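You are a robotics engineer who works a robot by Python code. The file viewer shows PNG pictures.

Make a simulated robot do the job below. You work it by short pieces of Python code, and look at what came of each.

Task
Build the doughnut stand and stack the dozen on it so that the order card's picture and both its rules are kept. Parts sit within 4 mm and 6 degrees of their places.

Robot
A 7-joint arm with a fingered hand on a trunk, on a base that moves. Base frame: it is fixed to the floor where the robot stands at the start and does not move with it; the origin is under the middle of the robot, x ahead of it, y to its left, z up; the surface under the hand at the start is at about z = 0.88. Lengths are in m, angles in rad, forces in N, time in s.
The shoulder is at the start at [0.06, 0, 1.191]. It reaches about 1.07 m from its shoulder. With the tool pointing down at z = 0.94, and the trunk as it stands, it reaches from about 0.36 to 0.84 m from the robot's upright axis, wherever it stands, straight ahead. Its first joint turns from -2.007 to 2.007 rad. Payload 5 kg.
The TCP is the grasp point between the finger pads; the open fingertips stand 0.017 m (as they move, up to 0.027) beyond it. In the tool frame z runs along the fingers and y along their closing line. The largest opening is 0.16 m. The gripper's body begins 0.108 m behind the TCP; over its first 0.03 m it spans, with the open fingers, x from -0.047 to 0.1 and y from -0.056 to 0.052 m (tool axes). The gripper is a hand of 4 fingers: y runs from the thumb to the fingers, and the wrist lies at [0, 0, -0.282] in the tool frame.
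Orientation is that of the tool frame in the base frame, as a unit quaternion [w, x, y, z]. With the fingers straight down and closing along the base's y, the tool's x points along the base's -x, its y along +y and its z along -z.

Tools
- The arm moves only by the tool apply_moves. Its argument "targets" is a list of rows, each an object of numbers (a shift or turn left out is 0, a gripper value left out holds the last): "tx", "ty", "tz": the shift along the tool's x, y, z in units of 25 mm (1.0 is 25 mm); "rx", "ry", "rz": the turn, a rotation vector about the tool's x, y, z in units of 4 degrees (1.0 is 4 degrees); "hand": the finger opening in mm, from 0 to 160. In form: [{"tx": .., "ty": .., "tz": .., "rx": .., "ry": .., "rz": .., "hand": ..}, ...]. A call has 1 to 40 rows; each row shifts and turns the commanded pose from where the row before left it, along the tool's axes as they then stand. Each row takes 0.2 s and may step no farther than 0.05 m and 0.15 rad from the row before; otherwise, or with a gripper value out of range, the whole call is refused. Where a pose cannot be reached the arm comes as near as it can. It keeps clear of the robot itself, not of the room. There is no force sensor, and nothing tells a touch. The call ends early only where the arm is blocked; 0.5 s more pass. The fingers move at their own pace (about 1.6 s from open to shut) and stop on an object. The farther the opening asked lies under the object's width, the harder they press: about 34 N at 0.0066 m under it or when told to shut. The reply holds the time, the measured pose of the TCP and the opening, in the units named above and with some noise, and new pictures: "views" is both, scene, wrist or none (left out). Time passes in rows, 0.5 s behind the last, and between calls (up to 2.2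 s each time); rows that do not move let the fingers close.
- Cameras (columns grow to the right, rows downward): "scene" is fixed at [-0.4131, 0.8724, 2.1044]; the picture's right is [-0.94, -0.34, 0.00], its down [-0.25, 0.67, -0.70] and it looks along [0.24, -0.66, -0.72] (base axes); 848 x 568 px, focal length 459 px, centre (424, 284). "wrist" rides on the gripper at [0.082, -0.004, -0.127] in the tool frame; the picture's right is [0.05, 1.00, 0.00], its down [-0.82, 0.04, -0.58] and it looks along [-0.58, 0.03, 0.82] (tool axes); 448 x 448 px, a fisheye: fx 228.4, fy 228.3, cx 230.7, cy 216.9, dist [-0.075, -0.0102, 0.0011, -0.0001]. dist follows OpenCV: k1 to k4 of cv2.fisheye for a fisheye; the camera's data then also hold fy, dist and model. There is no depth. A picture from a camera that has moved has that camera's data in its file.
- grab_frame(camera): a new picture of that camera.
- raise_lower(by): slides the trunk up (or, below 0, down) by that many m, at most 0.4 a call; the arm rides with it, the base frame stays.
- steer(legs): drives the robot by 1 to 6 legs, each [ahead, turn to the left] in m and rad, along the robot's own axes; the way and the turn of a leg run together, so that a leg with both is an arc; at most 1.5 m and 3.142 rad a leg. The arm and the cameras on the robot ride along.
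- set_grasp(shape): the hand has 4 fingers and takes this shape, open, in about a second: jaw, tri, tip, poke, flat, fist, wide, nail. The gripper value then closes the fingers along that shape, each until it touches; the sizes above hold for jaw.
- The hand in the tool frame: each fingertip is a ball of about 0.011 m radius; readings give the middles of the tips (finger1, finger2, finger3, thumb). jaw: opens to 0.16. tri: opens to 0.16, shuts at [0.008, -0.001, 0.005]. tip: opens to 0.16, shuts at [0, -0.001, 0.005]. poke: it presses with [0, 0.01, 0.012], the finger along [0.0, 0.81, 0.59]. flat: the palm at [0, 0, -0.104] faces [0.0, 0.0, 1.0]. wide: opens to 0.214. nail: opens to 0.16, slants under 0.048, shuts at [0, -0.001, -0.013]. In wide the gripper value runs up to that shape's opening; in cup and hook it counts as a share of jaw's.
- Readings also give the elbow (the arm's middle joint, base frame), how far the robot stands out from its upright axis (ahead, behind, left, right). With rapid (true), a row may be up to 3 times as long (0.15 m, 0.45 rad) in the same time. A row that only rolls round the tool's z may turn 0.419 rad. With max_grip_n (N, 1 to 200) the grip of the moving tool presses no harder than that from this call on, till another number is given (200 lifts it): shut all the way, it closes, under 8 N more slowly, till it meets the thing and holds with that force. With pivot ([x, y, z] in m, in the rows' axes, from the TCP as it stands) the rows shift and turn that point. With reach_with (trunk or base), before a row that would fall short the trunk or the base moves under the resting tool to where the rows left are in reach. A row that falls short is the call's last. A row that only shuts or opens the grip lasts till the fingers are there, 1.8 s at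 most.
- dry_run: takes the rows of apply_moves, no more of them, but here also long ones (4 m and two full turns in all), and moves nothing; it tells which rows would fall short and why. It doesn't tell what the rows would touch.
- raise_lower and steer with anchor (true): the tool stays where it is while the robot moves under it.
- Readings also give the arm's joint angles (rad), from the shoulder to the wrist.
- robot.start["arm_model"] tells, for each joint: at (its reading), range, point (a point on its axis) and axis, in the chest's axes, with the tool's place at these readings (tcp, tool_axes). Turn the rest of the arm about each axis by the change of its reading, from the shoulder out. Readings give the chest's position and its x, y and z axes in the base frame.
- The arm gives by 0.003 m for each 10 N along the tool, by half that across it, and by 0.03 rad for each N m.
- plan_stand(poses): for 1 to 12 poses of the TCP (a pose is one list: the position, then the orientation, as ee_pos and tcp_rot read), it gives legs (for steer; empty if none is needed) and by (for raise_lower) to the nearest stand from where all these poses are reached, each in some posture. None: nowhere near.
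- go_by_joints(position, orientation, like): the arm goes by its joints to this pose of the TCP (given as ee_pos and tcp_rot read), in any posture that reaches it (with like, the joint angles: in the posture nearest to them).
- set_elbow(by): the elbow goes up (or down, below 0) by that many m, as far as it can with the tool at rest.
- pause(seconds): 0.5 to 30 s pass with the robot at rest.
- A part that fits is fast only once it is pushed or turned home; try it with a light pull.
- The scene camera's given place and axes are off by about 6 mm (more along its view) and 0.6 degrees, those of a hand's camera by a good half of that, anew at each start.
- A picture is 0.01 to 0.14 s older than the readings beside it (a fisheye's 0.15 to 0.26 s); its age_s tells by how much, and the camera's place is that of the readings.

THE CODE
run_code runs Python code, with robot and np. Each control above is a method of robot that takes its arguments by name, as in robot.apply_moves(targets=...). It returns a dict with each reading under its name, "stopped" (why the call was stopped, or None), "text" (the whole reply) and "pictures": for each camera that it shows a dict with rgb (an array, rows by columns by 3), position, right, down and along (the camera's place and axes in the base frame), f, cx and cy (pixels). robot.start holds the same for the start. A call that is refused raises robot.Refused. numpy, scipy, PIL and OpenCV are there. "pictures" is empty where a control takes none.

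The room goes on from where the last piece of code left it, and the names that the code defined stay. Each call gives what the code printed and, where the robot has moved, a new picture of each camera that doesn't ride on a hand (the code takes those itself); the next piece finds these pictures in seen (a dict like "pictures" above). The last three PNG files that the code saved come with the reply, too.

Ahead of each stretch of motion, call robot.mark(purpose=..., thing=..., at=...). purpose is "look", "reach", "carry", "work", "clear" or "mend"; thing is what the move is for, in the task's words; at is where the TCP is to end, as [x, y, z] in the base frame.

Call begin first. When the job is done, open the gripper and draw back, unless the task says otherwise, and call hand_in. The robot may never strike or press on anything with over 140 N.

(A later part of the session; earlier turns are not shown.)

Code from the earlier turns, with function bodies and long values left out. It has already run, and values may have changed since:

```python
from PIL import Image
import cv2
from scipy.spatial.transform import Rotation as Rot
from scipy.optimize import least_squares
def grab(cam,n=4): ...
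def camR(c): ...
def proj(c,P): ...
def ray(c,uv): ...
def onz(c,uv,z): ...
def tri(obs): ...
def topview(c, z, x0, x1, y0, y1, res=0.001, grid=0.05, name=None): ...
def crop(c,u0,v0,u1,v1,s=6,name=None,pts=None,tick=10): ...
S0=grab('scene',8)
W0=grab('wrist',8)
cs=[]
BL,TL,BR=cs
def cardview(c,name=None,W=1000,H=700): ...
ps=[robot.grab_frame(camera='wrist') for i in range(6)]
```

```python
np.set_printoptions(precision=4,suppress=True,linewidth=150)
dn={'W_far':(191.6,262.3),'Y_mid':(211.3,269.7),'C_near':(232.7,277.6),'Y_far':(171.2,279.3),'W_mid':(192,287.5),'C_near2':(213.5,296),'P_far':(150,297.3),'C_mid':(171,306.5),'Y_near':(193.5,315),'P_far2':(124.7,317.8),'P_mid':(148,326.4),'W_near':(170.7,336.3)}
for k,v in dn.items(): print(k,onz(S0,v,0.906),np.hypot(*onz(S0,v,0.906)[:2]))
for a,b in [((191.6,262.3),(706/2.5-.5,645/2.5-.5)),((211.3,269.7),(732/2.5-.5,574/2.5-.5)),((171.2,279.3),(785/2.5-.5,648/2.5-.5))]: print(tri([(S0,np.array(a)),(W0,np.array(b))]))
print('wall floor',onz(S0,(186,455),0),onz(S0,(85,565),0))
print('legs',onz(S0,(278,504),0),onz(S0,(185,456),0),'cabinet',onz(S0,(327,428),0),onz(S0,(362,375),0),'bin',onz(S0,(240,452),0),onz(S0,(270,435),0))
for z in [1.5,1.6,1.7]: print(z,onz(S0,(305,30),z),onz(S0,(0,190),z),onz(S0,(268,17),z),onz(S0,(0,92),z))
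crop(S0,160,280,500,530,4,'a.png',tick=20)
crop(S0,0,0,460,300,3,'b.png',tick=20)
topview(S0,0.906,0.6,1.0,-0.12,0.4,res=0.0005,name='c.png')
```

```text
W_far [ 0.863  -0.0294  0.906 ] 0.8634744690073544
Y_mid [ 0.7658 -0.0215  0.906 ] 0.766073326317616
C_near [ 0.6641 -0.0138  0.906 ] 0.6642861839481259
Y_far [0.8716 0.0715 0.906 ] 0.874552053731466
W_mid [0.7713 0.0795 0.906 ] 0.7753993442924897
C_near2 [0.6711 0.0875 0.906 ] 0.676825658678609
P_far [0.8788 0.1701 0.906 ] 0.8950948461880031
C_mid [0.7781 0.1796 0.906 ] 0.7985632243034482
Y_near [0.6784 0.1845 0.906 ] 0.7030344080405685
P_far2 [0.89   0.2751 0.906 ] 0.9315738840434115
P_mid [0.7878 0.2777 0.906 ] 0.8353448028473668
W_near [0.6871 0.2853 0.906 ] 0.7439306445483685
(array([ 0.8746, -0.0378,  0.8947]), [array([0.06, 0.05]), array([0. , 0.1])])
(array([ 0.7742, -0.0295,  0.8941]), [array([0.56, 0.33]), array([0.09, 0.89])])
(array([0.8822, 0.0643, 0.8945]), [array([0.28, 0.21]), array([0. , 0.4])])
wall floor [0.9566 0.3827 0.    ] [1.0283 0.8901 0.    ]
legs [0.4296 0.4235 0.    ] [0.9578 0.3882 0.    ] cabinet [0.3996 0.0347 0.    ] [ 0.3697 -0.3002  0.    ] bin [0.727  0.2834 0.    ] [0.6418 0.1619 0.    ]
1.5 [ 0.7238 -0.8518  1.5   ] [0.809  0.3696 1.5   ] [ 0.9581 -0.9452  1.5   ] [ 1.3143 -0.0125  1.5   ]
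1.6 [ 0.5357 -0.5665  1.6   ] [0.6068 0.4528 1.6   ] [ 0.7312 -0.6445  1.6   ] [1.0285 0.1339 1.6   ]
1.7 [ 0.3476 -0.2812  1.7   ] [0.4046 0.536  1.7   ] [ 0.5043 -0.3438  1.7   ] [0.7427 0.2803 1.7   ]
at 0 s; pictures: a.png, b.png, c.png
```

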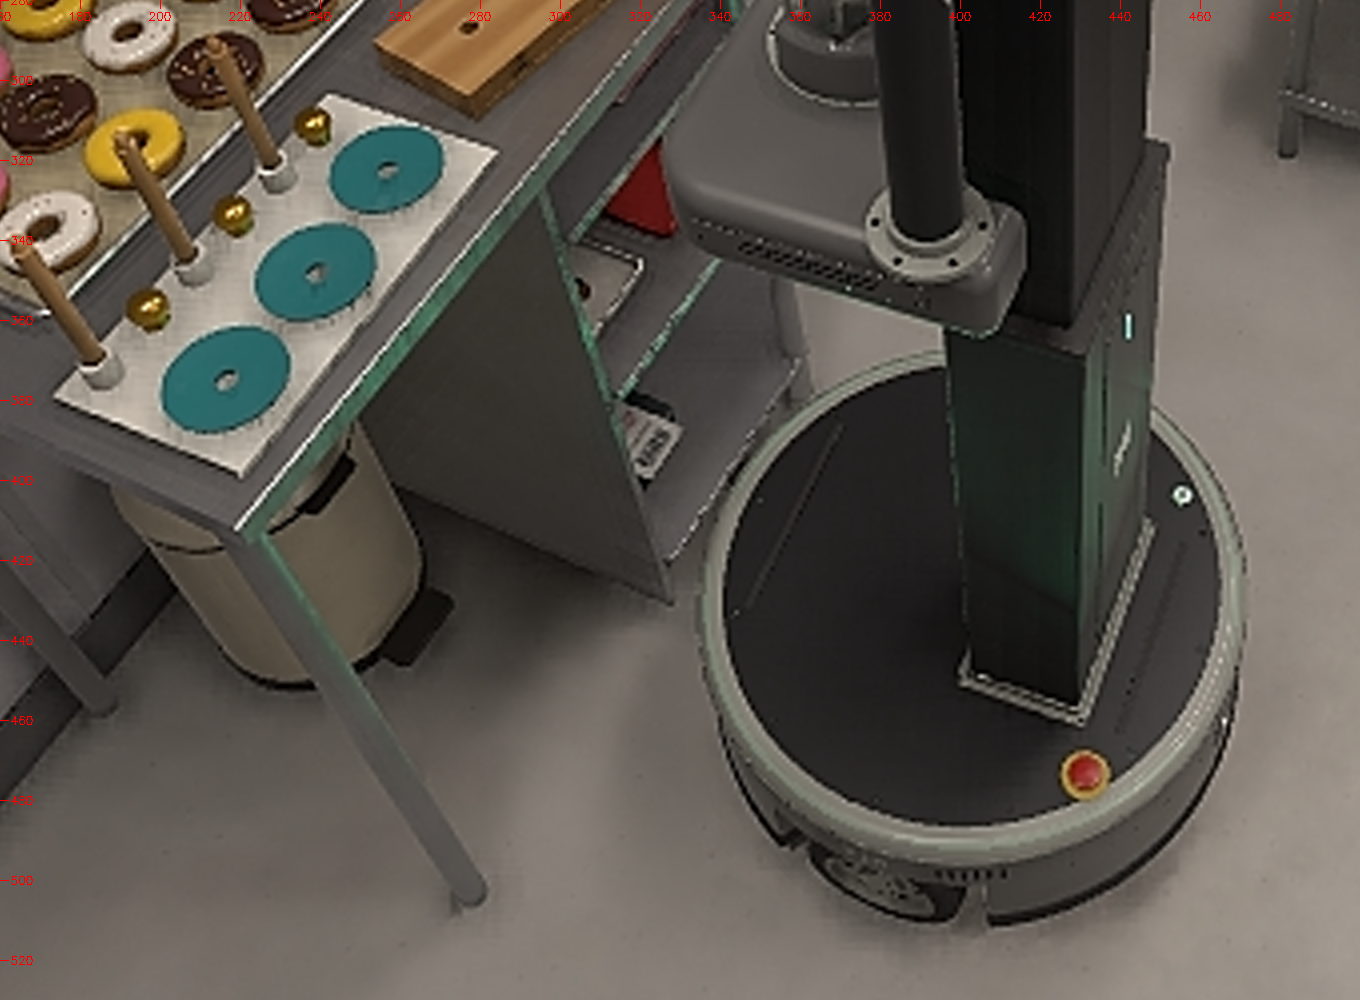

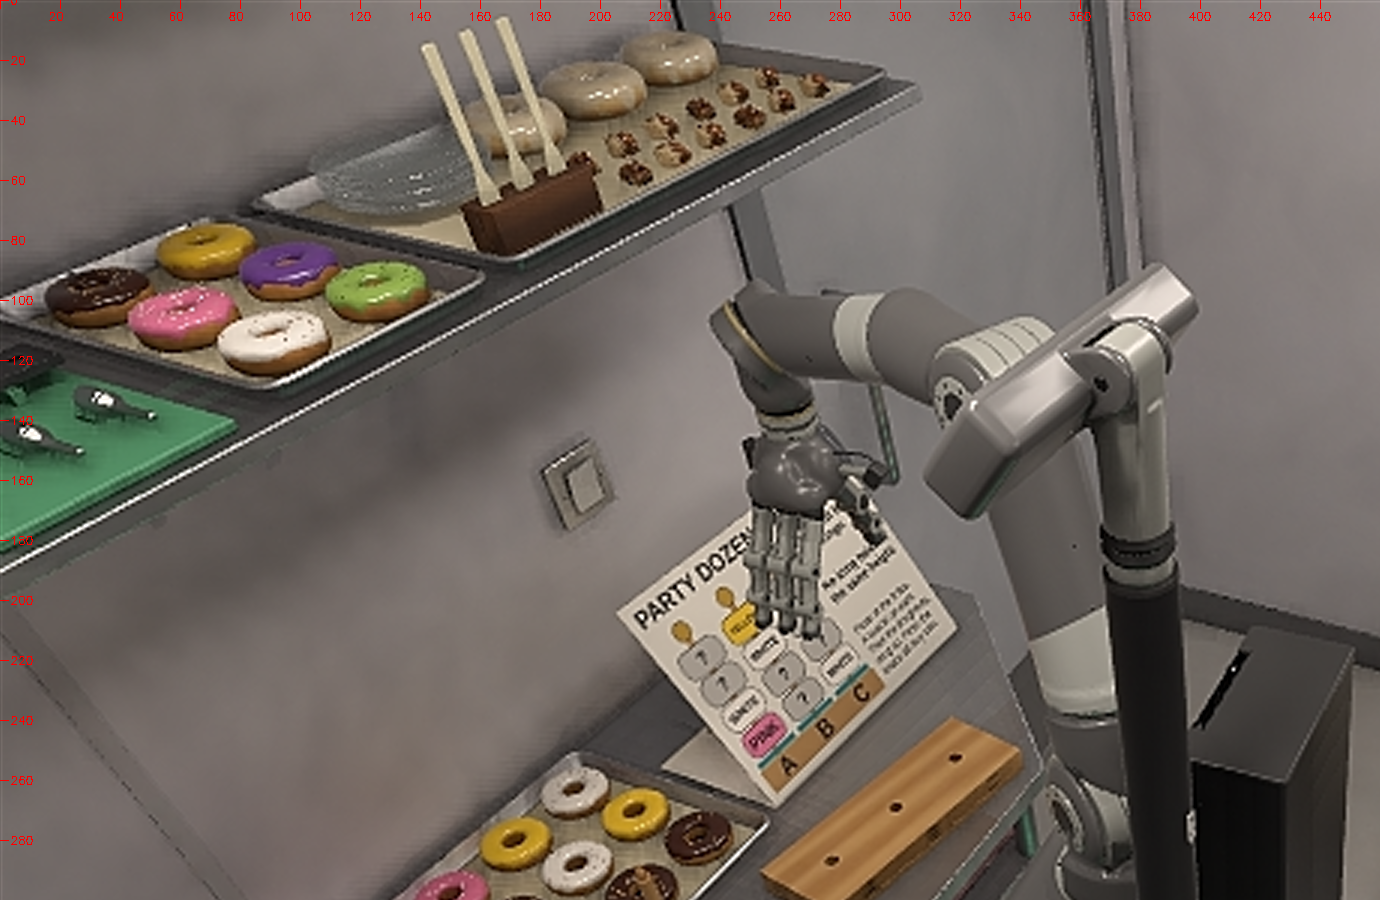

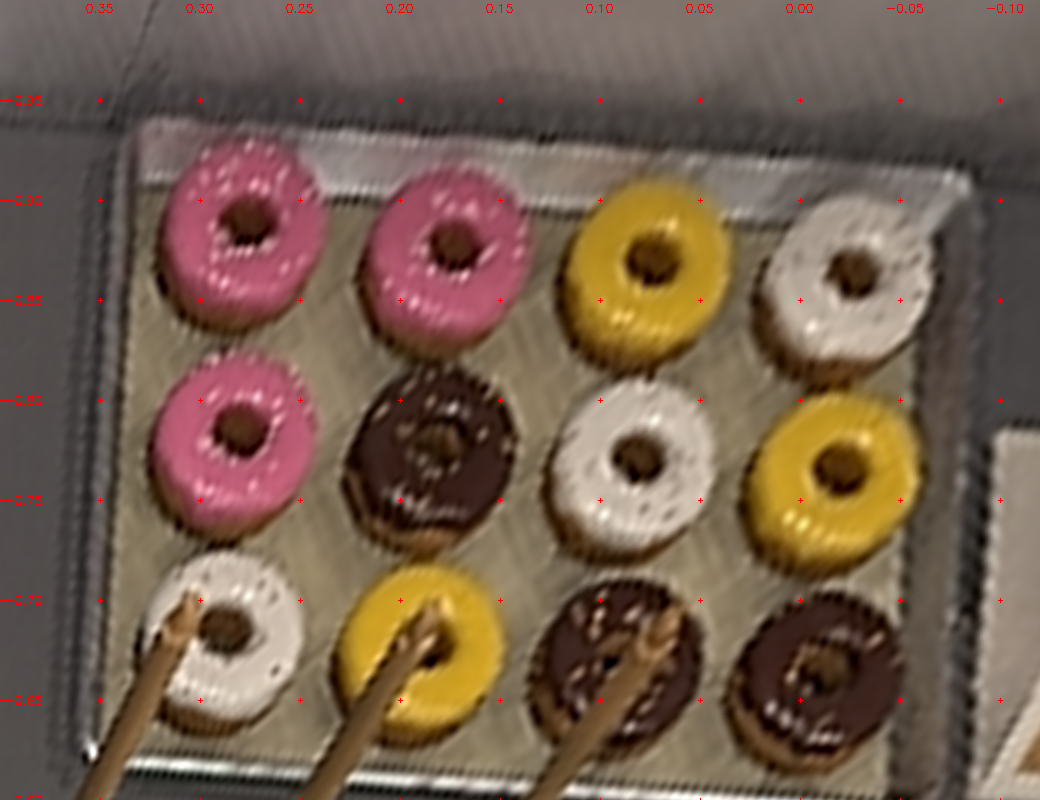

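```python
AM=robot.start['arm_model']
def q2R(q): return Rot.from_quat([q[1],q[2],q[3],q[0]]).as_matrix()
def R2q(R):
    q=Rot.from_matrix(R).as_quat(); return [float(q[3]),float(q[0]),float(q[1]),float(q[2])]
R0=np.array([[-1,0,0],[0,1,0],[0,0,-1.]])
def RT(yaw=0,tilt=0):
    # yaw (deg) about base z ; tilt (deg) about tool y, + = fingers lean toward tool -x (away from camera side)
    return Rot.from_euler('z',yaw,degrees=True).as_matrix()@R0@Rot.from_euler('y',-tilt,degrees=True).as_matrix()
def fk(q):
    R=np.eye(3);t=np.zeros(3);pts=[]
    for i in range(7):
        a=np.array(AM['axis'][i]);a=a/np.linalg.norm(a);p=np.array(AM['point'][i]);pts.append(R@p+t)
        Ri=Rot.from_rotvec(a*(q[i]-AM['at'][i])).as_matrix(); t=R@(p-Ri@p)+t; R=R@Ri
    return R@np.array(AM['tcp'])+t,R@np.array(AM['tool_axes']).T,np.array(pts)
print(RT(0,20)[:,2])
r=robot.dry_run(targets=[{'tx':-1.6,'ty':14.8,'tz':6}]); print(r)
poses=[list(map(float,onz(S0,v,0.906)))+R2q(RT(45)) for v in dn.values()]
print(robot.plan_stand(poses=poses))
# base circle
pts=np.array([(335,430),(339,455),(352,477),(375,491),(402,496),(430,492),(455,476),(468,452),(471,430),(465,403),(342,400),(360,380),(385,369)],float)
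f=lambda x: np.hypot(*(onz(S0,pts,x[0])[:,:2]-x[2:4]).T)-x[1]
o=least_squares(lambda x:np.r_[f(x),x[3]*1.0],[0.25,0.27,0,0]); print(o.x,o.fun)
wp=np.array([(546,20),(552,70),(580,100),(790,140),(825,115),(838,70),(825,20)])/2.5
print(onz(W0,wp,o.x[0]))
```

```text
[ 0.342   0.     -0.9397]
{'stopped': None, 'text': 'every row is in reach\nfingertips at the last pose, as now bent (base frame): [[0.519, 0.258, 1.054], [0.549, 0.258, 1.054], [0.579, 0.258, 1.054], [0.549, 0.076, 1.057]]', 'every row is in reach': '', 'fingertips at the last pose, as now bent (base frame)': [[0.519, 0.258, 1.054], [0.549, 0.258, 1.054], [0.579, 0.258, 1.054], [0.549, 0.076, 1.057]], 'pictures': {}}
{'stopped': None, 'text': 'legs: None\nby: None', 'legs': None, 'by': None, 'pictures': {}}
[0.2378 0.3023 0.0026 0.0004] [-0.0064 -0.0058  0.     -0.002  -0.0008  0.0061  0.0089 -0.0002 -0.0061 -0.0059  0.0047  0.0066  0.0007  0.0004]
[[-0.0153 -0.2877  0.2378]
 [ 0.1255 -0.2679  0.2378]
 [ 0.199  -0.2117  0.2378]
 [ 0.2166  0.2025  0.2378]
 [ 0.1241  0.28    0.2378]
 [-0.0221  0.3137  0.2378]
 [-0.1823  0.2917  0.2378]]
at 0 s; pictures: scene
```

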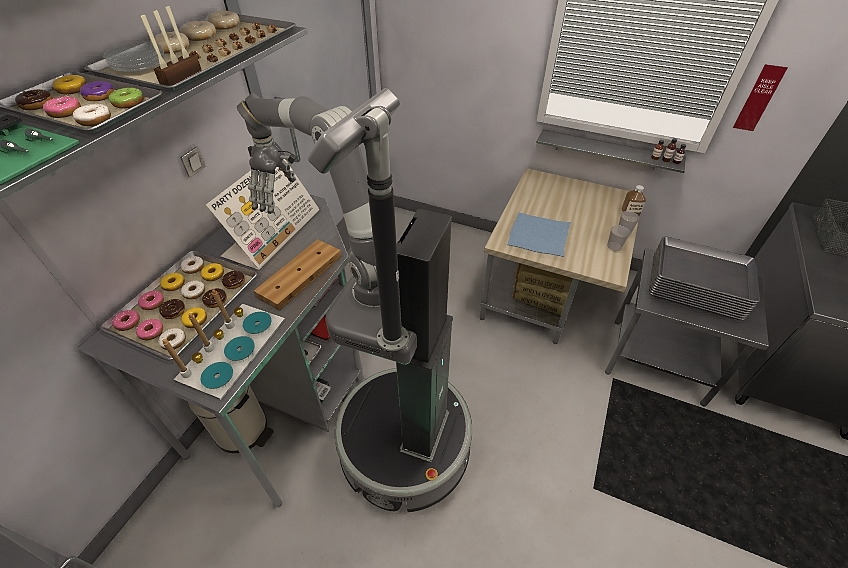

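```python
import pickle
CMD={'p':np.array([0.5087,-0.2023,1.2118]),'R':R0.copy(),'h':160.}
LOG=[]; FT=[]
def note(r):
    global LAST
    LAST=r; LOG.append({k:v for k,v in r.items() if k not in('pictures',)}); FT.append((r['shape'] if 'shape' in r else None,r['grip_width'],np.array(r['fingertips'])))
def show(r=None):
    r=r or LAST
    Rm=q2R(r['tcp_rot']); e=Rot.from_matrix(Rm@CMD['R'].T).as_rotvec()
    print('t',r['time_s'],'stopped',r['stopped'],'pos',np.array(r['ee_pos']),'err mm',np.round((np.array(r['ee_pos'])-CMD['p'])*1000,1),'rot mrad',np.round(e*1000,1),'w',r['grip_width'])
    print('  q',r['joint angles'],'elbow',r['elbow'],'chest',r['chest position']); print('  tips',r['fingertips'])
def plan(wps,start=None,blend=0.4):
    # wps: dicts p,R,h,v (m/s),w (rad/s), t(min time) -> list of (p,R,h) each 0.2 s
    st=start or CMD
    P=[st['p'].copy()];Rs=[st['R'].copy()];H=[st['h']];T=[0.]
    for w in wps:
        p=np.array(w.get('p',P[-1]),float);R=w.get('R',Rs[-1]);h=w.get('h',H[-1])
        ang=Rot.from_matrix(Rs[-1].T@R).magnitude()
        dt=max(np.linalg.norm(p-P[-1])/w.get('v',0.2),ang/w.get('w',0.65),w.get('t',0.0),1e-3)
        P.append(p);Rs.append(R);H.append(h);T.append(T[-1]+dt)
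    T=np.array(T); n=max(1,int(np.ceil((T[-1]+blend)/0.2-1e-6))); T=T*((n*0.2-blend)/T[-1])
    from scipy.spatial.transform import Slerp
    sl=Slerp(T,Rot.from_matrix(np.array(Rs)));P=np.array(P);out=[]
    for k in range(1,n+1):
        ts=np.clip(k*0.2-np.linspace(0,blend,21),0,T[-1])
        p=np.array([np.interp(ts,T,P[:,j]).mean() for j in range(3)]);R=sl(ts).mean().as_matrix()
        h=float(np.interp(min(k*0.2,T[-1]),T,H))
        out.append((p,R,h))
    return out
def torows(path,start=None):
    st=start or CMD; p0=st['p'];Rp=st['R'];rows=[];h0=st['h']
    for p,R,h in path:
        t=Rp.T@(p-p0)/0.025; rv=np.degrees(Rot.from_matrix(Rp.T@R).as_rotvec())/4
        row={'tx':t[0],'ty':t[1],'tz':t[2],'rx':rv[0],'ry':rv[1],'rz':rv[2]}
        if abs(h-h0)>1e-6: row['hand']=h
        rows.append({k:round(float(v),5) for k,v in row.items()}); p0=p;Rp=R;h0=h
    return rows
def go(wps,blend=0.4,quiet=False,**kw):
    path=plan(wps,blend=blend); rows=torows(path); assert len(rows)<=40,len(rows)
    r=robot.apply_moves(targets=rows,**kw)
    CMD.update(p=path[-1][0],R=path[-1][1],h=path[-1][2]); note(r)
    if not quiet: show(r)
    if r['stopped'] or 'short' in r['text']: print('!!!',r['text'])
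    return r
def dry(wps,start=None):
    return robot.dry_run(targets=torows(plan(wps,start),start))['text']
def grip(h,n=None,rows=1):
    kw={} if n is None else {'max_grip_n':n}
    r=robot.apply_moves(targets=[{'hand':h}]+[{'tx':0}]*(rows-1),**kw); CMD['h']=float(h); note(r); show(r); return r
PICS={'S0':S0,'W0':W0}
def snap(name,n=4,cam='wrist'):
    c=grab(cam,n); c['read']={k:v for k,v in LAST.items() if k!='pictures'}; c['cmd']=dict(CMD); PICS[name]=c; return c
def big(c,name='a.png',s=2.5):
    im=Image.fromarray(c['rgb']); im.resize((int(im.width*s),int(im.height*s)),Image.LANCZOS).save(name)
robot.mark(purpose='reach',thing='post 1',at=[0.548,0.168,1.035])
r=robot.set_grasp(shape='tip'); note(r); print(r['text'])
W1=snap('W1'); big(W1); cardview(W1,'b.png')
```

```text
time_s: 0.9
ee_pos: [0.5086, -0.2021, 1.2118]
tcp_rot: [0.0, -0.001, 1.0, 0.0]
grip_width: 0.1601
shape: tip
fingertips: [[0.0306, 0.1183, -0.0085], [-0.0001, 0.09, 0.0068], [-0.0301, 0.1182, -0.0088], [0.0001, -0.0931, 0.0036]]
joint angles: [0.597, 0.171, 0.195, 1.688, -0.482, 1.531, -2.412]
elbow: [0.1523, -0.0503, 1.5656]
trunk travel left (down, up): [-0.8, 0.19]
robot x, y, heading: [0.0004, 0.0022, -0.006]
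stands out: [0.576, 0.302, 0.345, 0.345]
chest position: [-0.002, -0.0001, 1.1914]
chest axes: [[1.0, 0.0, -0.0001], [0.0, 1.0, 0.0], [0.0001, 0.0, 1.0]]
at 1 s; pictures: scene, a.png, b.png
```

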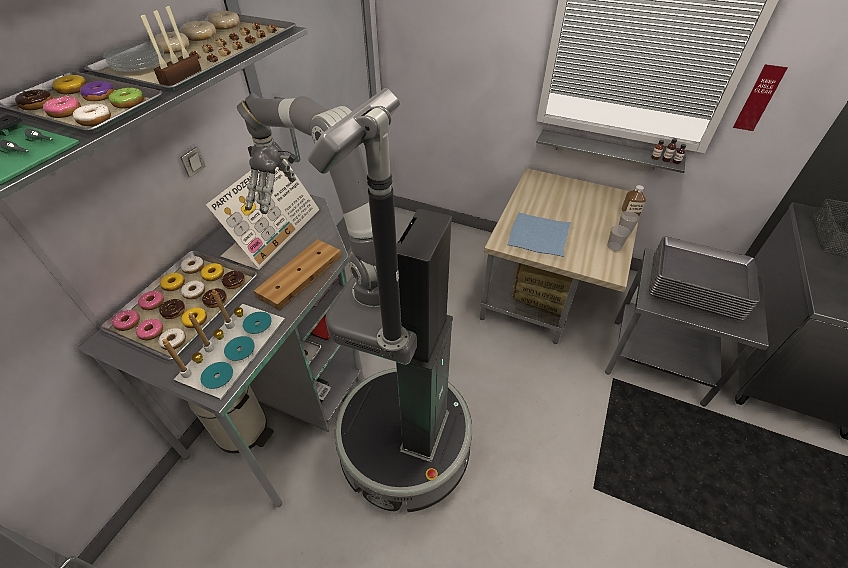

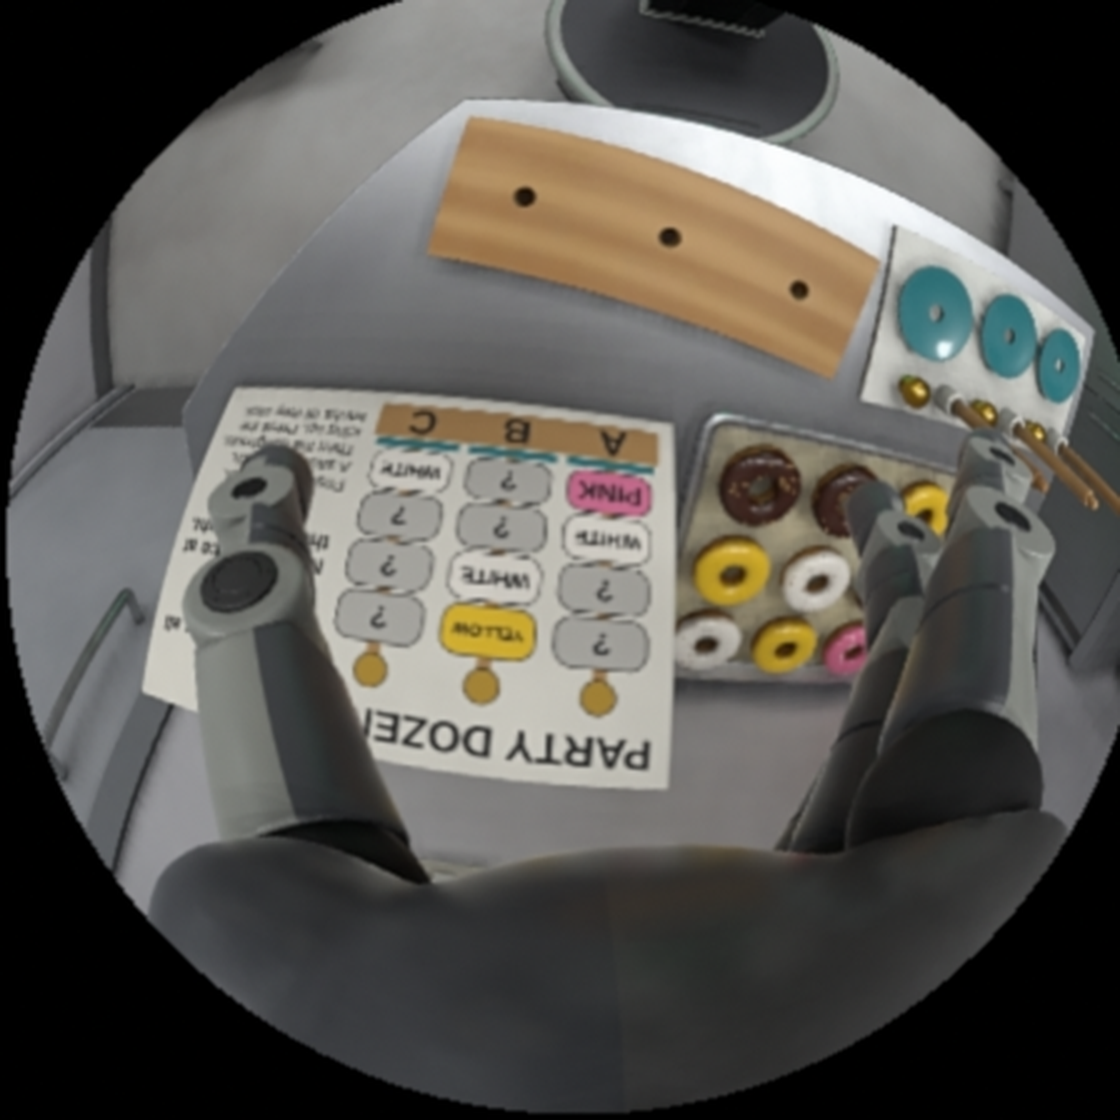

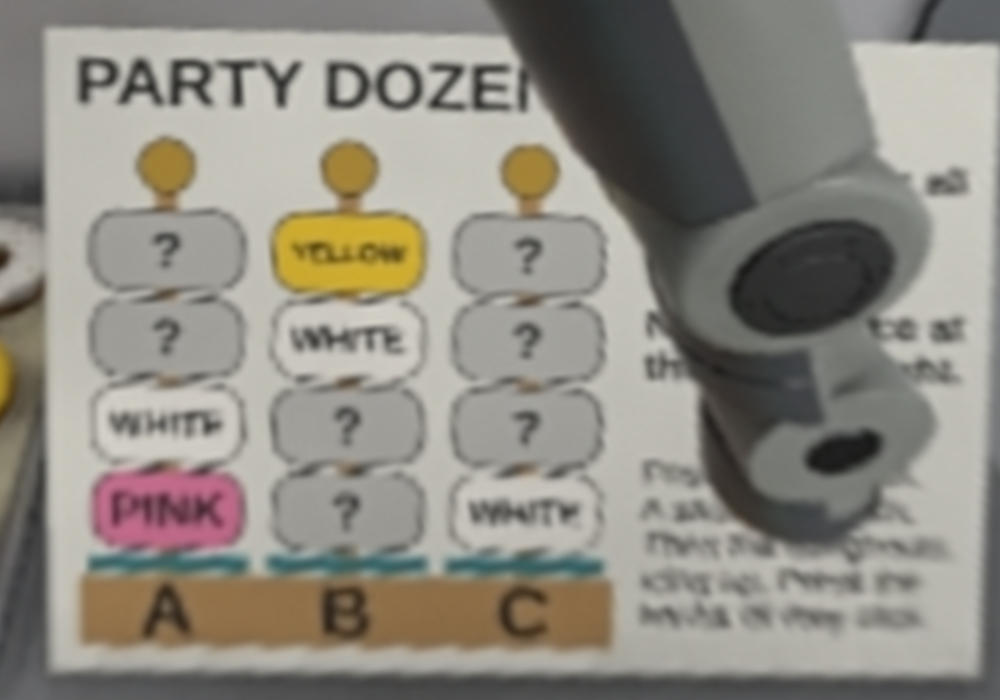

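```python
r=go([{'p':[0.532,0.03,1.14],'h':45}])
W2=snap('W2'); big(W2); cardview(W2,'b.png')
S1=grab('scene',8); cardview(S1,'c.png')
print(W2['position'],W2['along'])
```

```text
t 3.2 stopped None pos [0.5311 0.031  1.1401] err mm [-0.9  1.   0.1] rot mrad [-2.  2.  2.] w 0.0479
  q [0.272, 0.185, 0.377, 1.873, -0.438, 1.295, -1.799] elbow [0.1668, -0.0153, 1.5657] chest [-0.0021, -0.0001, 1.1914]
  tips [[0.03, 0.1238, -0.0139], [0.0004, 0.0315, 0.0062], [-0.0299, 0.1241, -0.014], [0.0005, -0.0392, 0.005]]
[0.4511 0.0267 1.2643] [ 0.5751  0.0299 -0.8175]
at 3 s; pictures: scene, a.png, b.png, c.png
```

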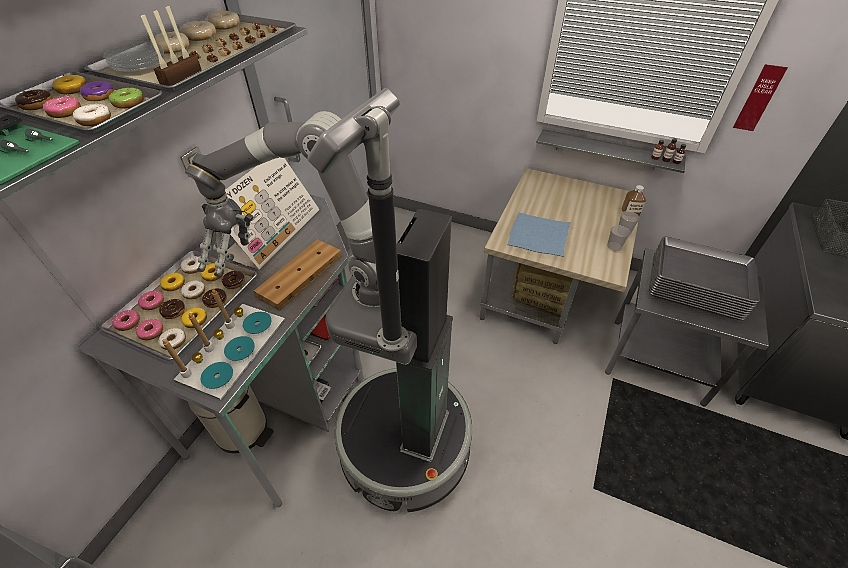

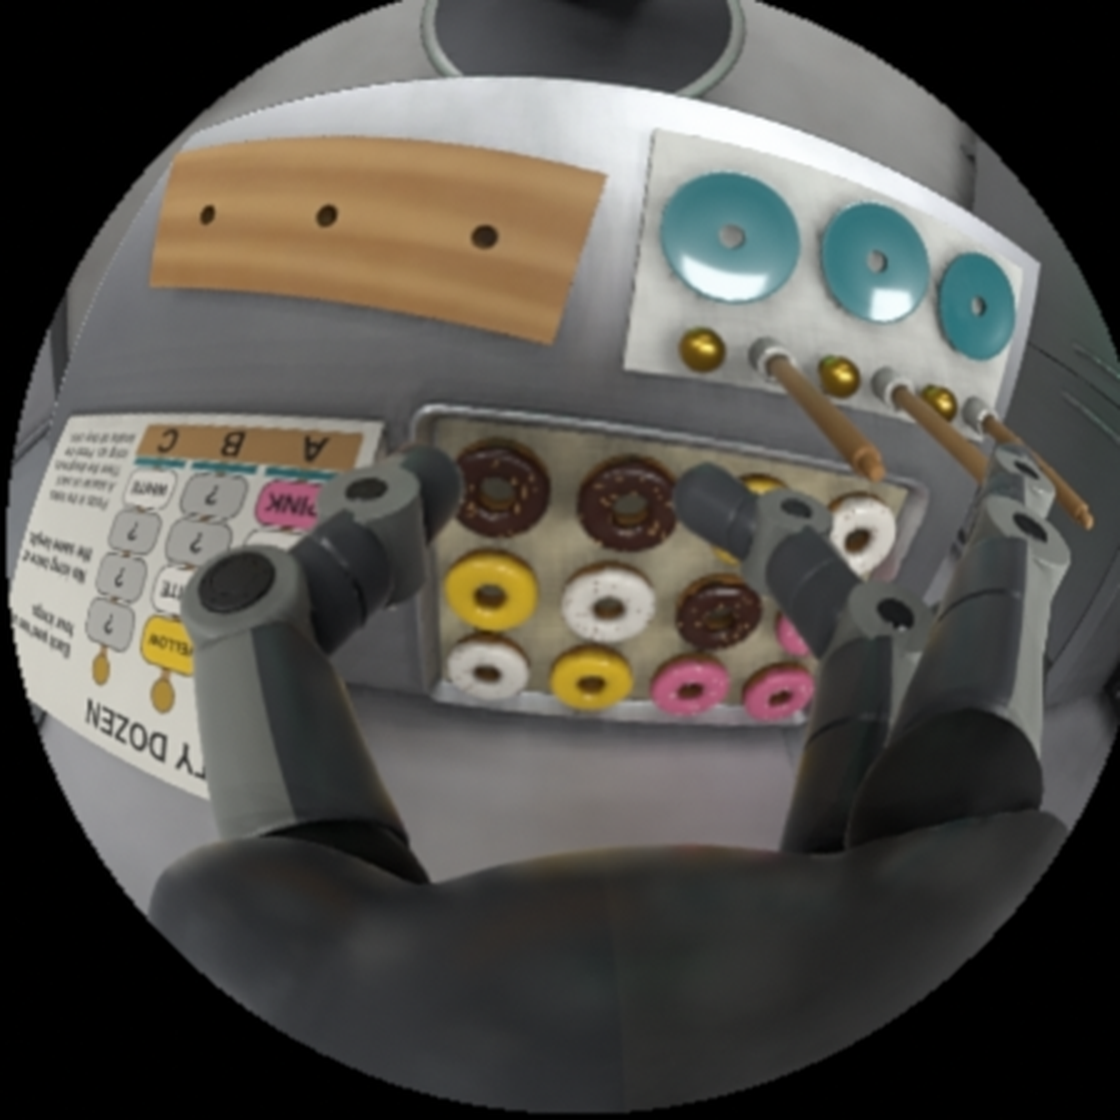

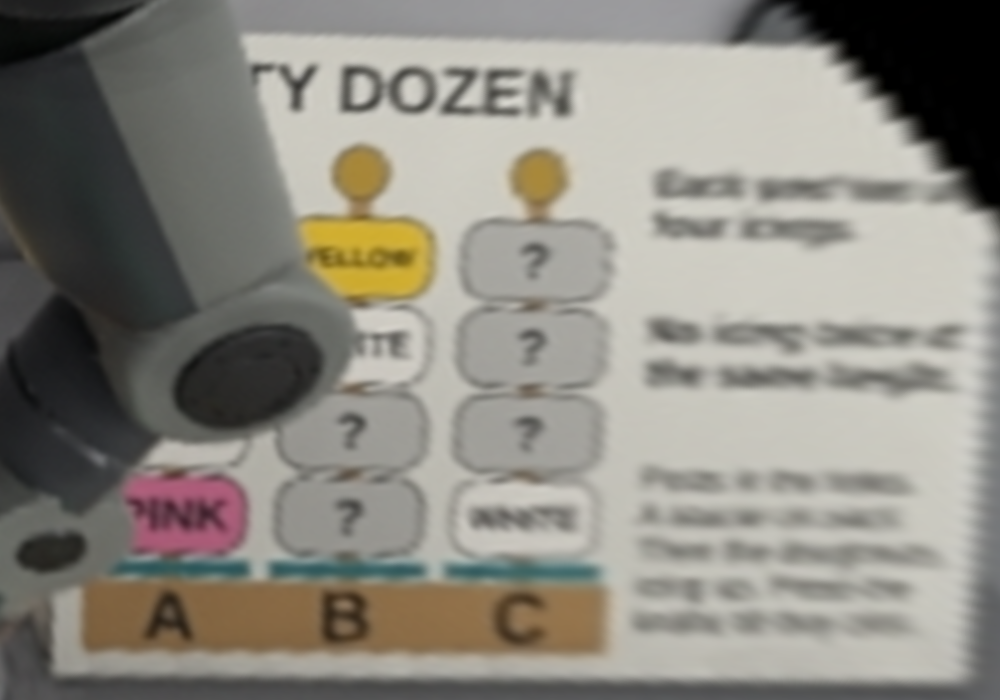

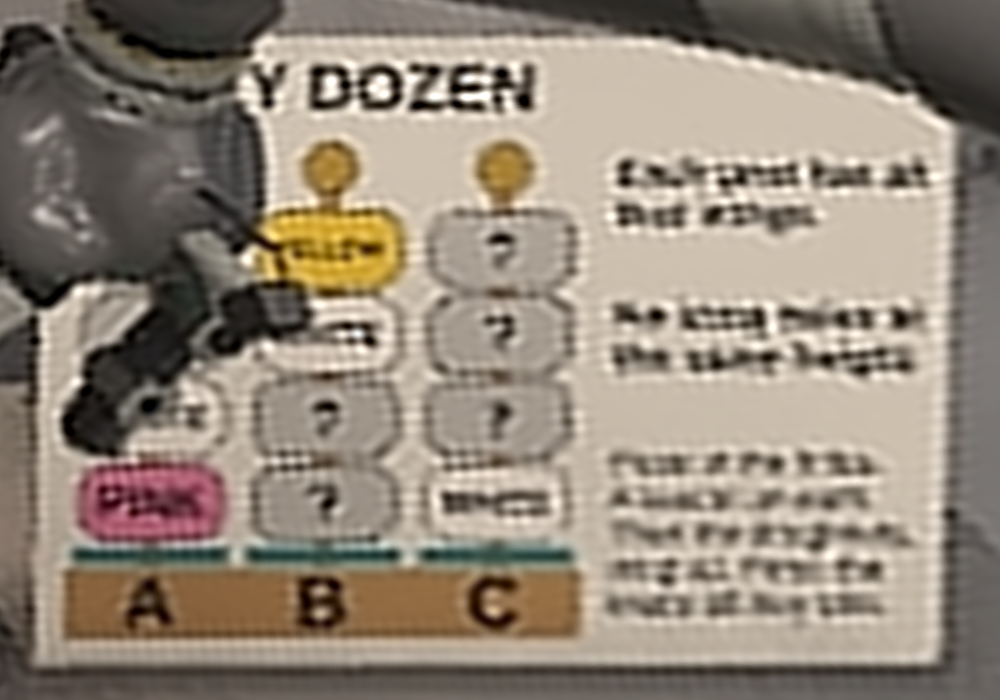

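```python
for i in range(3):
    c=robot.grab_frame(camera='wrist'); print(c['taken'] if 'taken' in c else '',c['pictures']['wrist']['position'],c['pictures']['wrist']['along'],c['pictures']['wrist']['age_s'])
for c in (W1,W2):
    rd=c['read']; R=q2R(rd['tcp_rot']); print(R.T@(c['position']-rd['ee_pos']), R.T@c['along'],R.T@c['right'])
    p,Rf,_=fk(rd['joint angles']); print('fk',p+rd['chest position'],rd['ee_pos'],Rot.from_matrix(Rf@R.T).as_rotvec())
r=robot.dry_run(targets=[{'tx':0}]);print(r['text'])
print(LAST['text'])
```

```text
[0.4511 0.0267 1.2643] [ 0.5751  0.0299 -0.8175] 0.241
 [0.4511 0.0267 1.2643] [ 0.5751  0.0299 -0.8175] 0.241
 [0.4511 0.0267 1.2643] [ 0.5751  0.0299 -0.8175] 0.241
[ 0.0814 -0.004  -0.1271] [-0.5767  0.0287  0.8165] [ 0.0492  0.9988 -0.0004]
fk [ 0.506  -0.2029  1.2118] [0.5086, -0.2021, 1.2118] [ 0.0008  0.0009 -0.0041]
[ 0.0803 -0.0044 -0.124 ] [-0.5768  0.0304  0.8163] [ 0.05    0.9988 -0.0018]
fk [0.5297 0.031  1.1392] [0.5311, 0.031, 1.1401] [ 0.0016 -0.0003 -0.0015]
every row is in reach
fingertips at the last pose, as now bent (base frame): [[0.502, 0.154, 1.153], [0.532, 0.062, 1.133], [0.562, 0.154, 1.153], [0.532, -0.009, 1.134]]
time_s: 3.2
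ee_pos: [0.5311, 0.031, 1.1401]
tcp_rot: [-0.001, -0.001, 1.0, -0.001]
grip_width: 0.0479
shape: tip
fingertips: [[0.03, 0.1238, -0.0139], [0.0004, 0.0315, 0.0062], [-0.0299, 0.1241, -0.014], [0.0005, -0.0392, 0.005]]
joint angles: [0.272, 0.185, 0.377, 1.873, -0.438, 1.295, -1.799]
elbow: [0.1668, -0.0153, 1.5657]
joints allow a turn about the tool's z of: [4.887, -1.222]
trunk travel left (down, up): [-0.8, 0.19]
robot x, y, heading: [0.0004, 0.0022, -0.006]
stands out: [0.587, 0.302, 0.345, 0.345]
chest position: [-0.0021, -0.0001, 1.1914]
chest axes: [[1.0, 0.0, 0.0], [0.0, 1.0, 0.0], [0.0, 0.0, 1.0]]
at 3 s; pictures: scene
```

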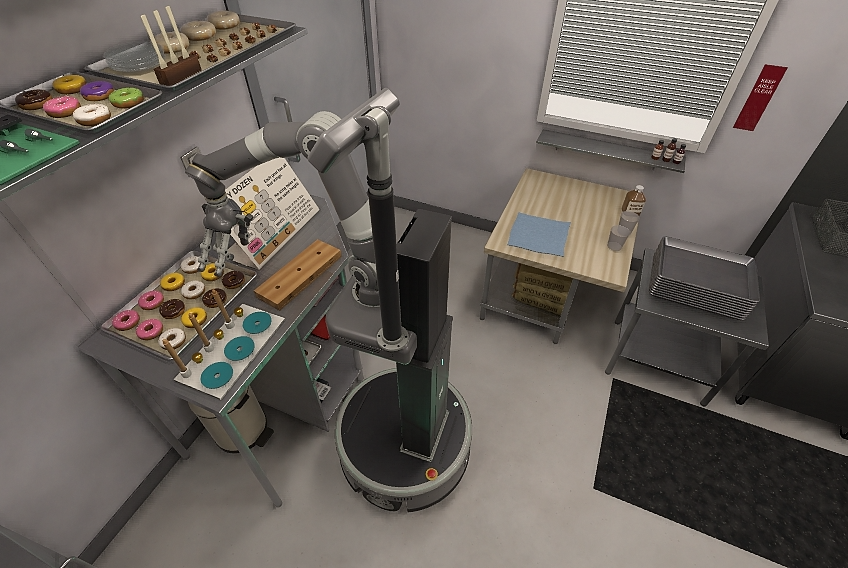

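```python
from scipy.ndimage import map_coordinates, gaussian_filter1d
MOUNT={'t':np.array([0.082,-0.004,-0.127]),'R':camR({'right':np.array([0.0496,0.9988,-0.001]),'along':np.array([-0.5767,0.0295,0.8164]),'down':np.cross([-0.5767,0.0295,0.8164],[0.0496,0.9988,-0.001])})}
def mkcam(c,p,R,mt=None):
    mt=mt or MOUNT; d=dict(c); Rc=R@mt['R']; d.update(position=p+R@mt['t'],right=Rc[:,0],down=Rc[:,1],along=Rc[:,2]); return d
def rdpose(c):
    rd=c['read']; return np.array(rd['ee_pos']),q2R(rd['tcp_rot'])
CAM={}
def cam(name):
    c=PICS[name]
    if name in CAM: return CAM[name]
    return mkcam(c,*rdpose(c)) if c.get('model')=='fisheye' else c
def samp(c,P):
    uv=proj(c,P); im=c['rgb'].astype(float)
    return np.stack([map_coordinates(im[...,k],[uv[...,1],uv[...,0]],order=3 if False else 1,mode='nearest') for k in range(3)],-1)
lum=lambda v:v.mean(-1)
teal=lambda v:(v[...,1]+v[...,2])/2-v[...,0]
gold=lambda v:(v[...,0]-v[...,2])/(v[...,0]+v[...,2]+20)*255
def circfit(c,P,r,fn,sign,win,normal=None,angs=None,fixr=False,it=3,ret=False):
    # sign=+1: fn rises outward
    P=np.array(P,float)
    if normal is None: e1,e2=np.array([1.,0,0]),np.array([0,1.,0])
    else:
        n=P-c['position']; n/=np.linalg.norm(n); e1=np.cross(n,[0,1,0]); e1/=np.linalg.norm(e1); e2=np.cross(n,e1)
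    a=np.radians(np.arange(0,360,5) if angs is None else angs); D=np.cos(a)[:,None]*e1+np.sin(a)[:,None]*e2
    for k in range(it):
        rr=np.linspace(max(r-win,0.0005),r+win,81)
        v=fn(samp(c,P+D[:,None,:]*rr[None,:,None])); g=sign*gaussian_filter1d(v,4,axis=1,order=1,mode='nearest')
        gm=g.max(1); w=np.clip(g-0.5*gm[:,None],0,None); re=(w*rr).sum(1)/np.maximum(w.sum(1),1e-9); ok=gm>0.3*np.percentile(gm,70)
        xy=np.stack([np.cos(a)*re,np.sin(a)*re],1)[ok]
        o=least_squares(lambda x:np.hypot(*(xy-x[:2]).T)-(r if fixr else x[2]),[0,0,r],loss='cauchy',f_scale=0.0005)
        pts=P+xy[:,:1]*e1+xy[:,1:]*e2
        P=P+o.x[0]*e1+o.x[1]*e2
        if not fixr: r=o.x[2]
        win=max(win*0.6,min(win,0.004))
    if ret: return P,r,np.median(np.abs(o.fun)),pts
    return P,r,np.median(np.abs(o.fun))
PT={'hC':[0.4265,-0.243,0.91],'hB':[0.452,-0.1355,0.91],'hA':[0.478,-0.027,0.91],'s1':[0.4653,0.1286,0.891],'s2':[0.458,0.2405,0.891],'s3':[0.461,0.351,0.891],'k1':[0.5444,0.116,0.905],'k2':[0.5497,0.221,0.905],'k3':[0.5514,0.323,0.905]}
PT={k:np.array(v) for k,v in PT.items()}
RAD={'h':0.008,'s':0.048,'k':0.015}
OBS={}
def feat(name,keys,pr=True):
    c=cam(name)
    for k in keys:
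        if k[0]=='h': P,r,e=circfit(c,PT[k],RAD['h'],lum,1,0.007)
        if k[0]=='s': P,r,e=circfit(c,PT[k],RAD['s'],teal,-1,0.012)
        if k[0]=='k': P,r,e=circfit(c,PT[k],RAD['k'],gold,-1,0.008,normal=1)
        OBS[(name,k)]=proj(c,P)
        if pr: print(name,k,P,'r %.4f e %.4f'%(r,e),OBS[(name,k)])
for n in ['S0','W1','W2']: feat(n,PT.keys())
crop(cam('W2'),240,40,448,230,6,'a.png',pts=[OBS[('W2',k)] for k in PT])
crop(cam('W2'),160,150,380,300,6,'b.png')
```

```text
S0 hC [ 0.4323 -0.2422  0.91  ] r 0.0077 e 0.0003 [318.4199 252.4174]
S0 hB [ 0.4566 -0.1341  0.91  ] r 0.0079 e 0.0003 [298.4989 268.9851]
S0 hA [ 0.4802 -0.0264  0.91  ] r 0.0081 e 0.0004 [277.2309 286.8266]
S0 s1 [0.4686 0.1271 0.891 ] r 0.0477 e 0.0002 [256.6027 321.8702]
S0 s2 [0.4598 0.2389 0.891 ] r 0.0477 e 0.0002 [238.9118 347.5581]
S0 s3 [0.4632 0.349  0.891 ] r 0.0477 e 0.0002 [216.3905 374.3471]
S0 k1 [0.5457 0.1176 0.9051] r 0.0137 e 0.0007 [238.1086 311.3451]
S0 k2 [0.5497 0.2219 0.9045] r 0.0134 e 0.0005 [217.9462 333.5814]
S0 k3 [0.5527 0.3233 0.9059] r 0.0137 e 0.0003 [196.533  356.9241]
W1 hC [ 0.4229 -0.2447  0.91  ] r 0.0077 e 0.0001 [209.474   78.2792]
W1 hB [ 0.449  -0.1363  0.91  ] r 0.0078 e 0.0002 [267.6282  94.4973]
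W1 hA [ 0.4752 -0.0278  0.91  ] r 0.0078 e 0.0001 [319.2772 115.5758]
W1 s1 [0.4642 0.1332 0.891 ] r 0.0487 e 0.0002 [374.7796 125.3942]
W1 s2 [0.4568 0.2477 0.891 ] r 0.0482 e 0.0002 [403.8128 134.4139]
W1 s3 [0.4619 0.3597 0.891 ] r 0.0477 e 0.0002 [423.7244 146.1986]
W1 k1 [0.5449 0.1154 0.9047] r 0.0132 e 0.0003 [365.9811 156.3809]
W1 k2 [0.548  0.2237 0.9072] r 0.0113 e 0.0004 [394.883  165.4861]
W1 k3 [0.5571 0.3235 0.9073] r 0.0155 e 0.0006 [413.8599 174.5186]
W2 hC [ 0.4207 -0.2464  0.91  ] r 0.0079 e 0.0001 [82.5802 85.5061]
W2 hB [ 0.4469 -0.1383  0.91  ] r 0.0080 e 0.0001 [130.2284  85.9382]
W2 hA [ 0.4729 -0.0296  0.91  ] r 0.0082 e 0.0001 [193.3444  94.3321]
W2 s1 [0.4621 0.13   0.891 ] r 0.0492 e 0.0001 [292.6991  94.7462]
W2 s2 [0.4547 0.2462 0.891 ] r 0.0492 e 0.0002 [351.3656 105.0505]
W2 s3 [0.4592 0.359  0.891 ] r 0.0489 e 0.0002 [391.6844 122.456 ]
W2 k1 [0.5435 0.1143 0.9044] r 0.0138 e 0.0001 [280.4184 139.6297]
W2 k2 [0.5483 0.2211 0.9047] r 0.0137 e 0.0001 [335.6071 150.4927]
W2 k3 [0.5501 0.3255 0.9067] r 0.0110 e 0.0005 [376.966  160.7435]
at 3 s; pictures: a.png, b.png
```

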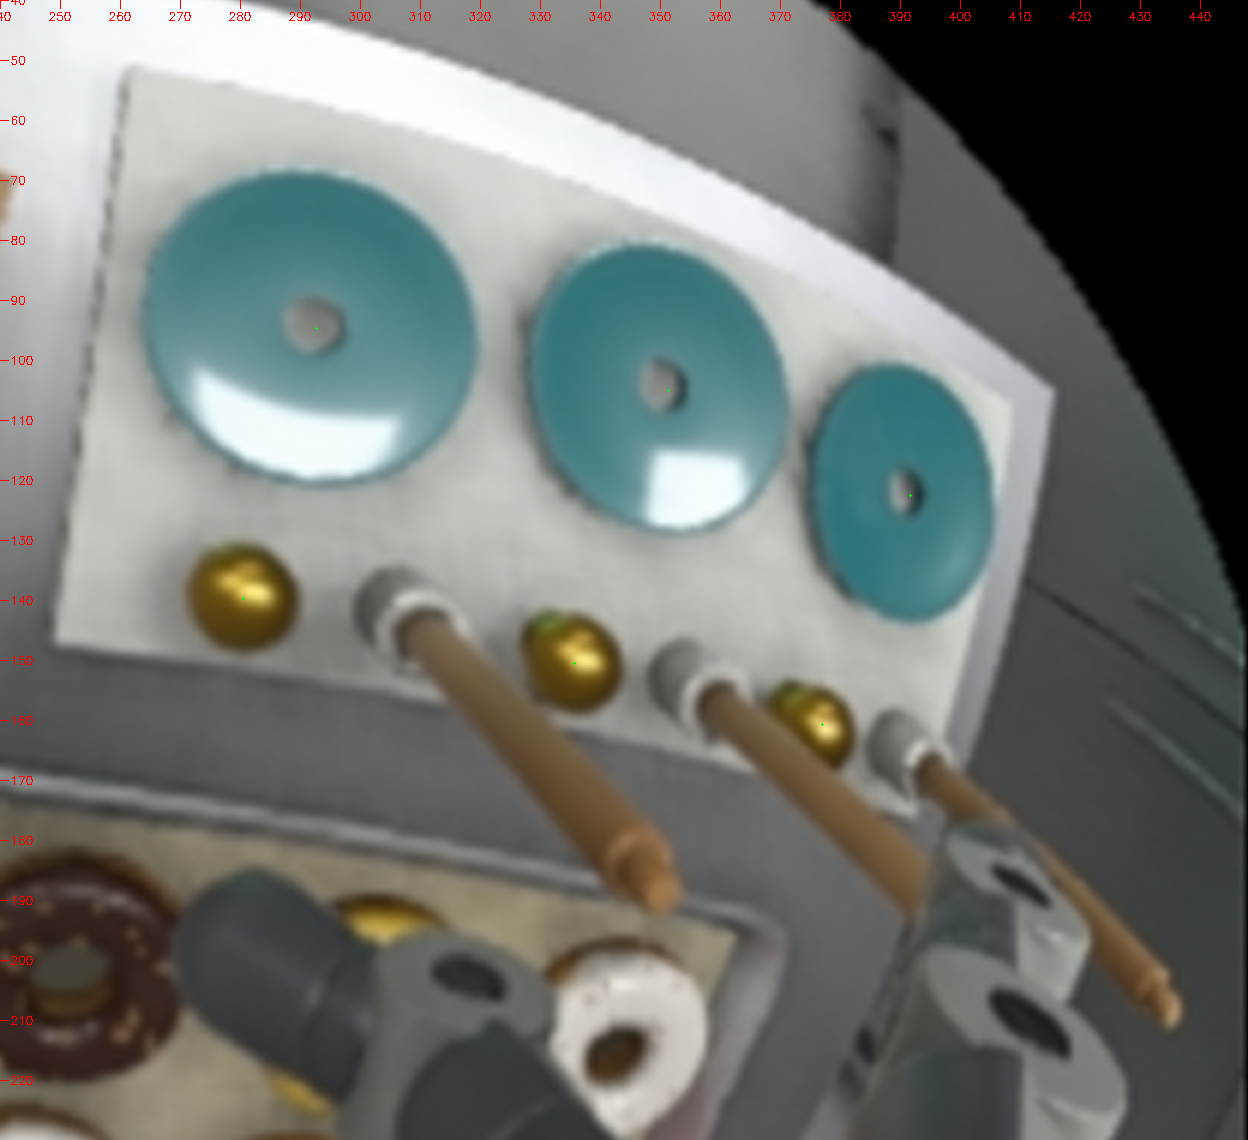

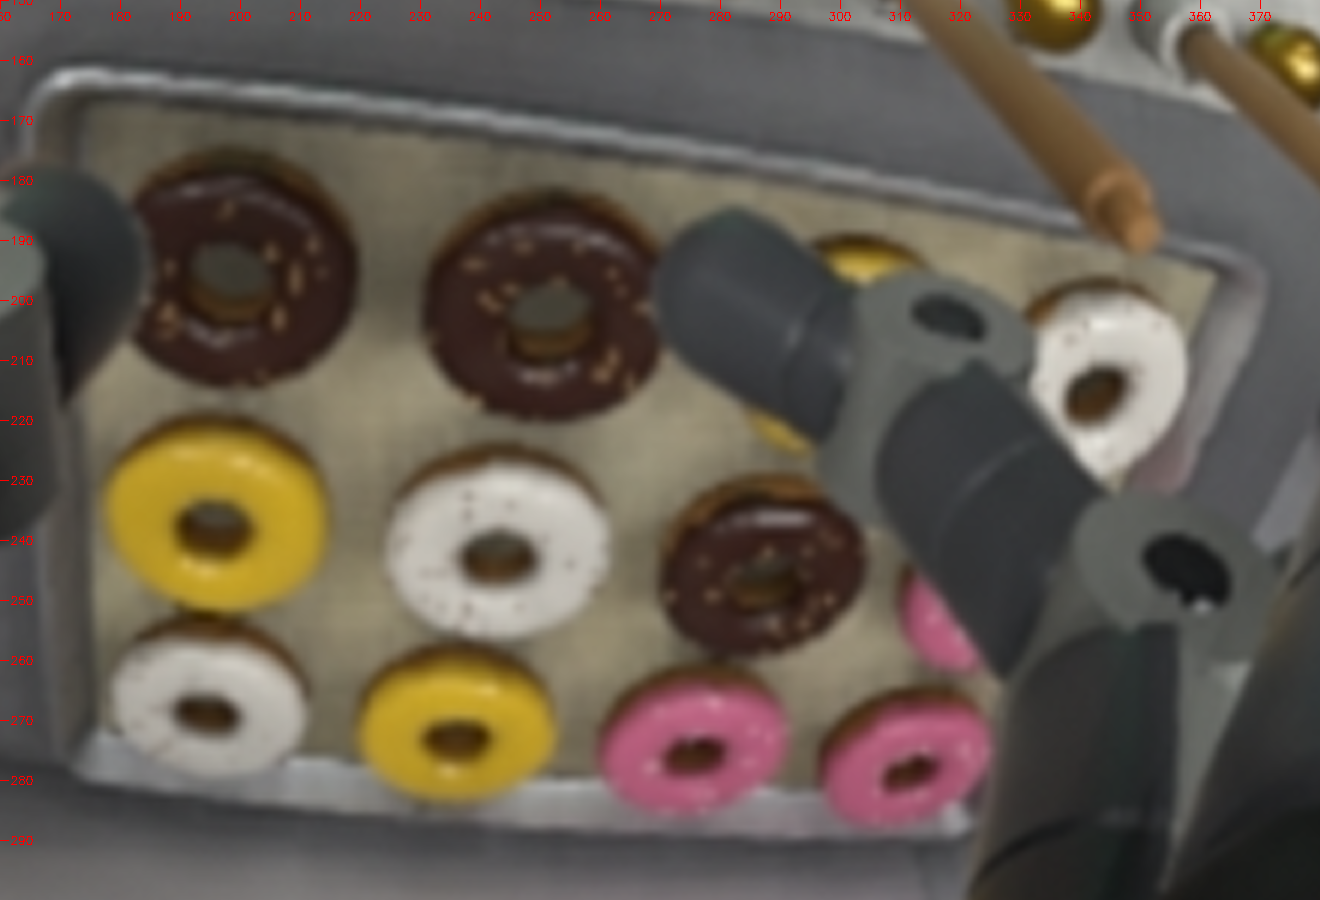

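```python
print(tri([(cam('W1'),np.array([417.3,194.3])),(cam('W2'),np.array([350.2,189.0])),(S0,np.array([213.2,290.2]))]))
r=go([{'p':[0.546,0.169,1.095]}])
W3=snap('W3'); big(W3)
print(q2R(r['tcp_rot']).T@(W3['position']-r['ee_pos']))
feat('W3',PT.keys())
crop(cam('W3'),160,110,320,250,8,'b.png')
```

```text
(array([0.548 , 0.1691, 1.0617]), [array([-0.1 , -0.41]), array([0.12, 0.15]), array([-0.19, -0.11])])
t 4.8 stopped None pos [0.5456 0.17   1.0937] err mm [-0.4  1.  -1.3] rot mrad [-2.  0.  0.] w 0.0453
  q [0.031, 0.344, 0.445, 1.799, -0.508, 1.218, -1.428] elbow [0.2244, 0.01, 1.5456] chest [-0.0019, 0.0, 1.1914]
  tips [[0.03, 0.1234, -0.0135], [-0.0002, 0.0331, 0.0062], [-0.0303, 0.1237, -0.0136], [-0.0008, -0.0347, 0.0043]]
[ 0.0812 -0.0038 -0.1272]
W3 hC [ 0.4033 -0.2553  0.91  ] r 0.0302 e 0.0002 [28.2542 97.7806]
W3 hB [ 0.4474 -0.1337  0.91  ] r 0.0077 e 0.0001 [59.2065 99.218 ]
W3 hA [ 0.4733 -0.0265  0.91  ] r 0.0080 e 0.0001 [103.3946  98.4709]
W3 s1 [0.4618 0.1299 0.891 ] r 0.0485 e 0.0001 [205.1146  78.9792]
W3 s2 [0.4557 0.2449 0.891 ] r 0.0490 e 0.0001 [286.2349  81.3567]
W3 s3 [0.4602 0.3583 0.891 ] r 0.0490 e 0.0002 [352.0224 100.0837]
W3 k1 [0.5436 0.1158 0.9048] r 0.0139 e 0.0001 [192.6805 133.08  ]
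W3 k2 [0.5487 0.222  0.9049] r 0.0140 e 0.0001 [266.7858 139.7411]
W3 k3 [0.553  0.3242 0.906 ] r 0.0139 e 0.0002 [329.7524 150.9227]
at 5 s; pictures: scene, a.png, b.png
```

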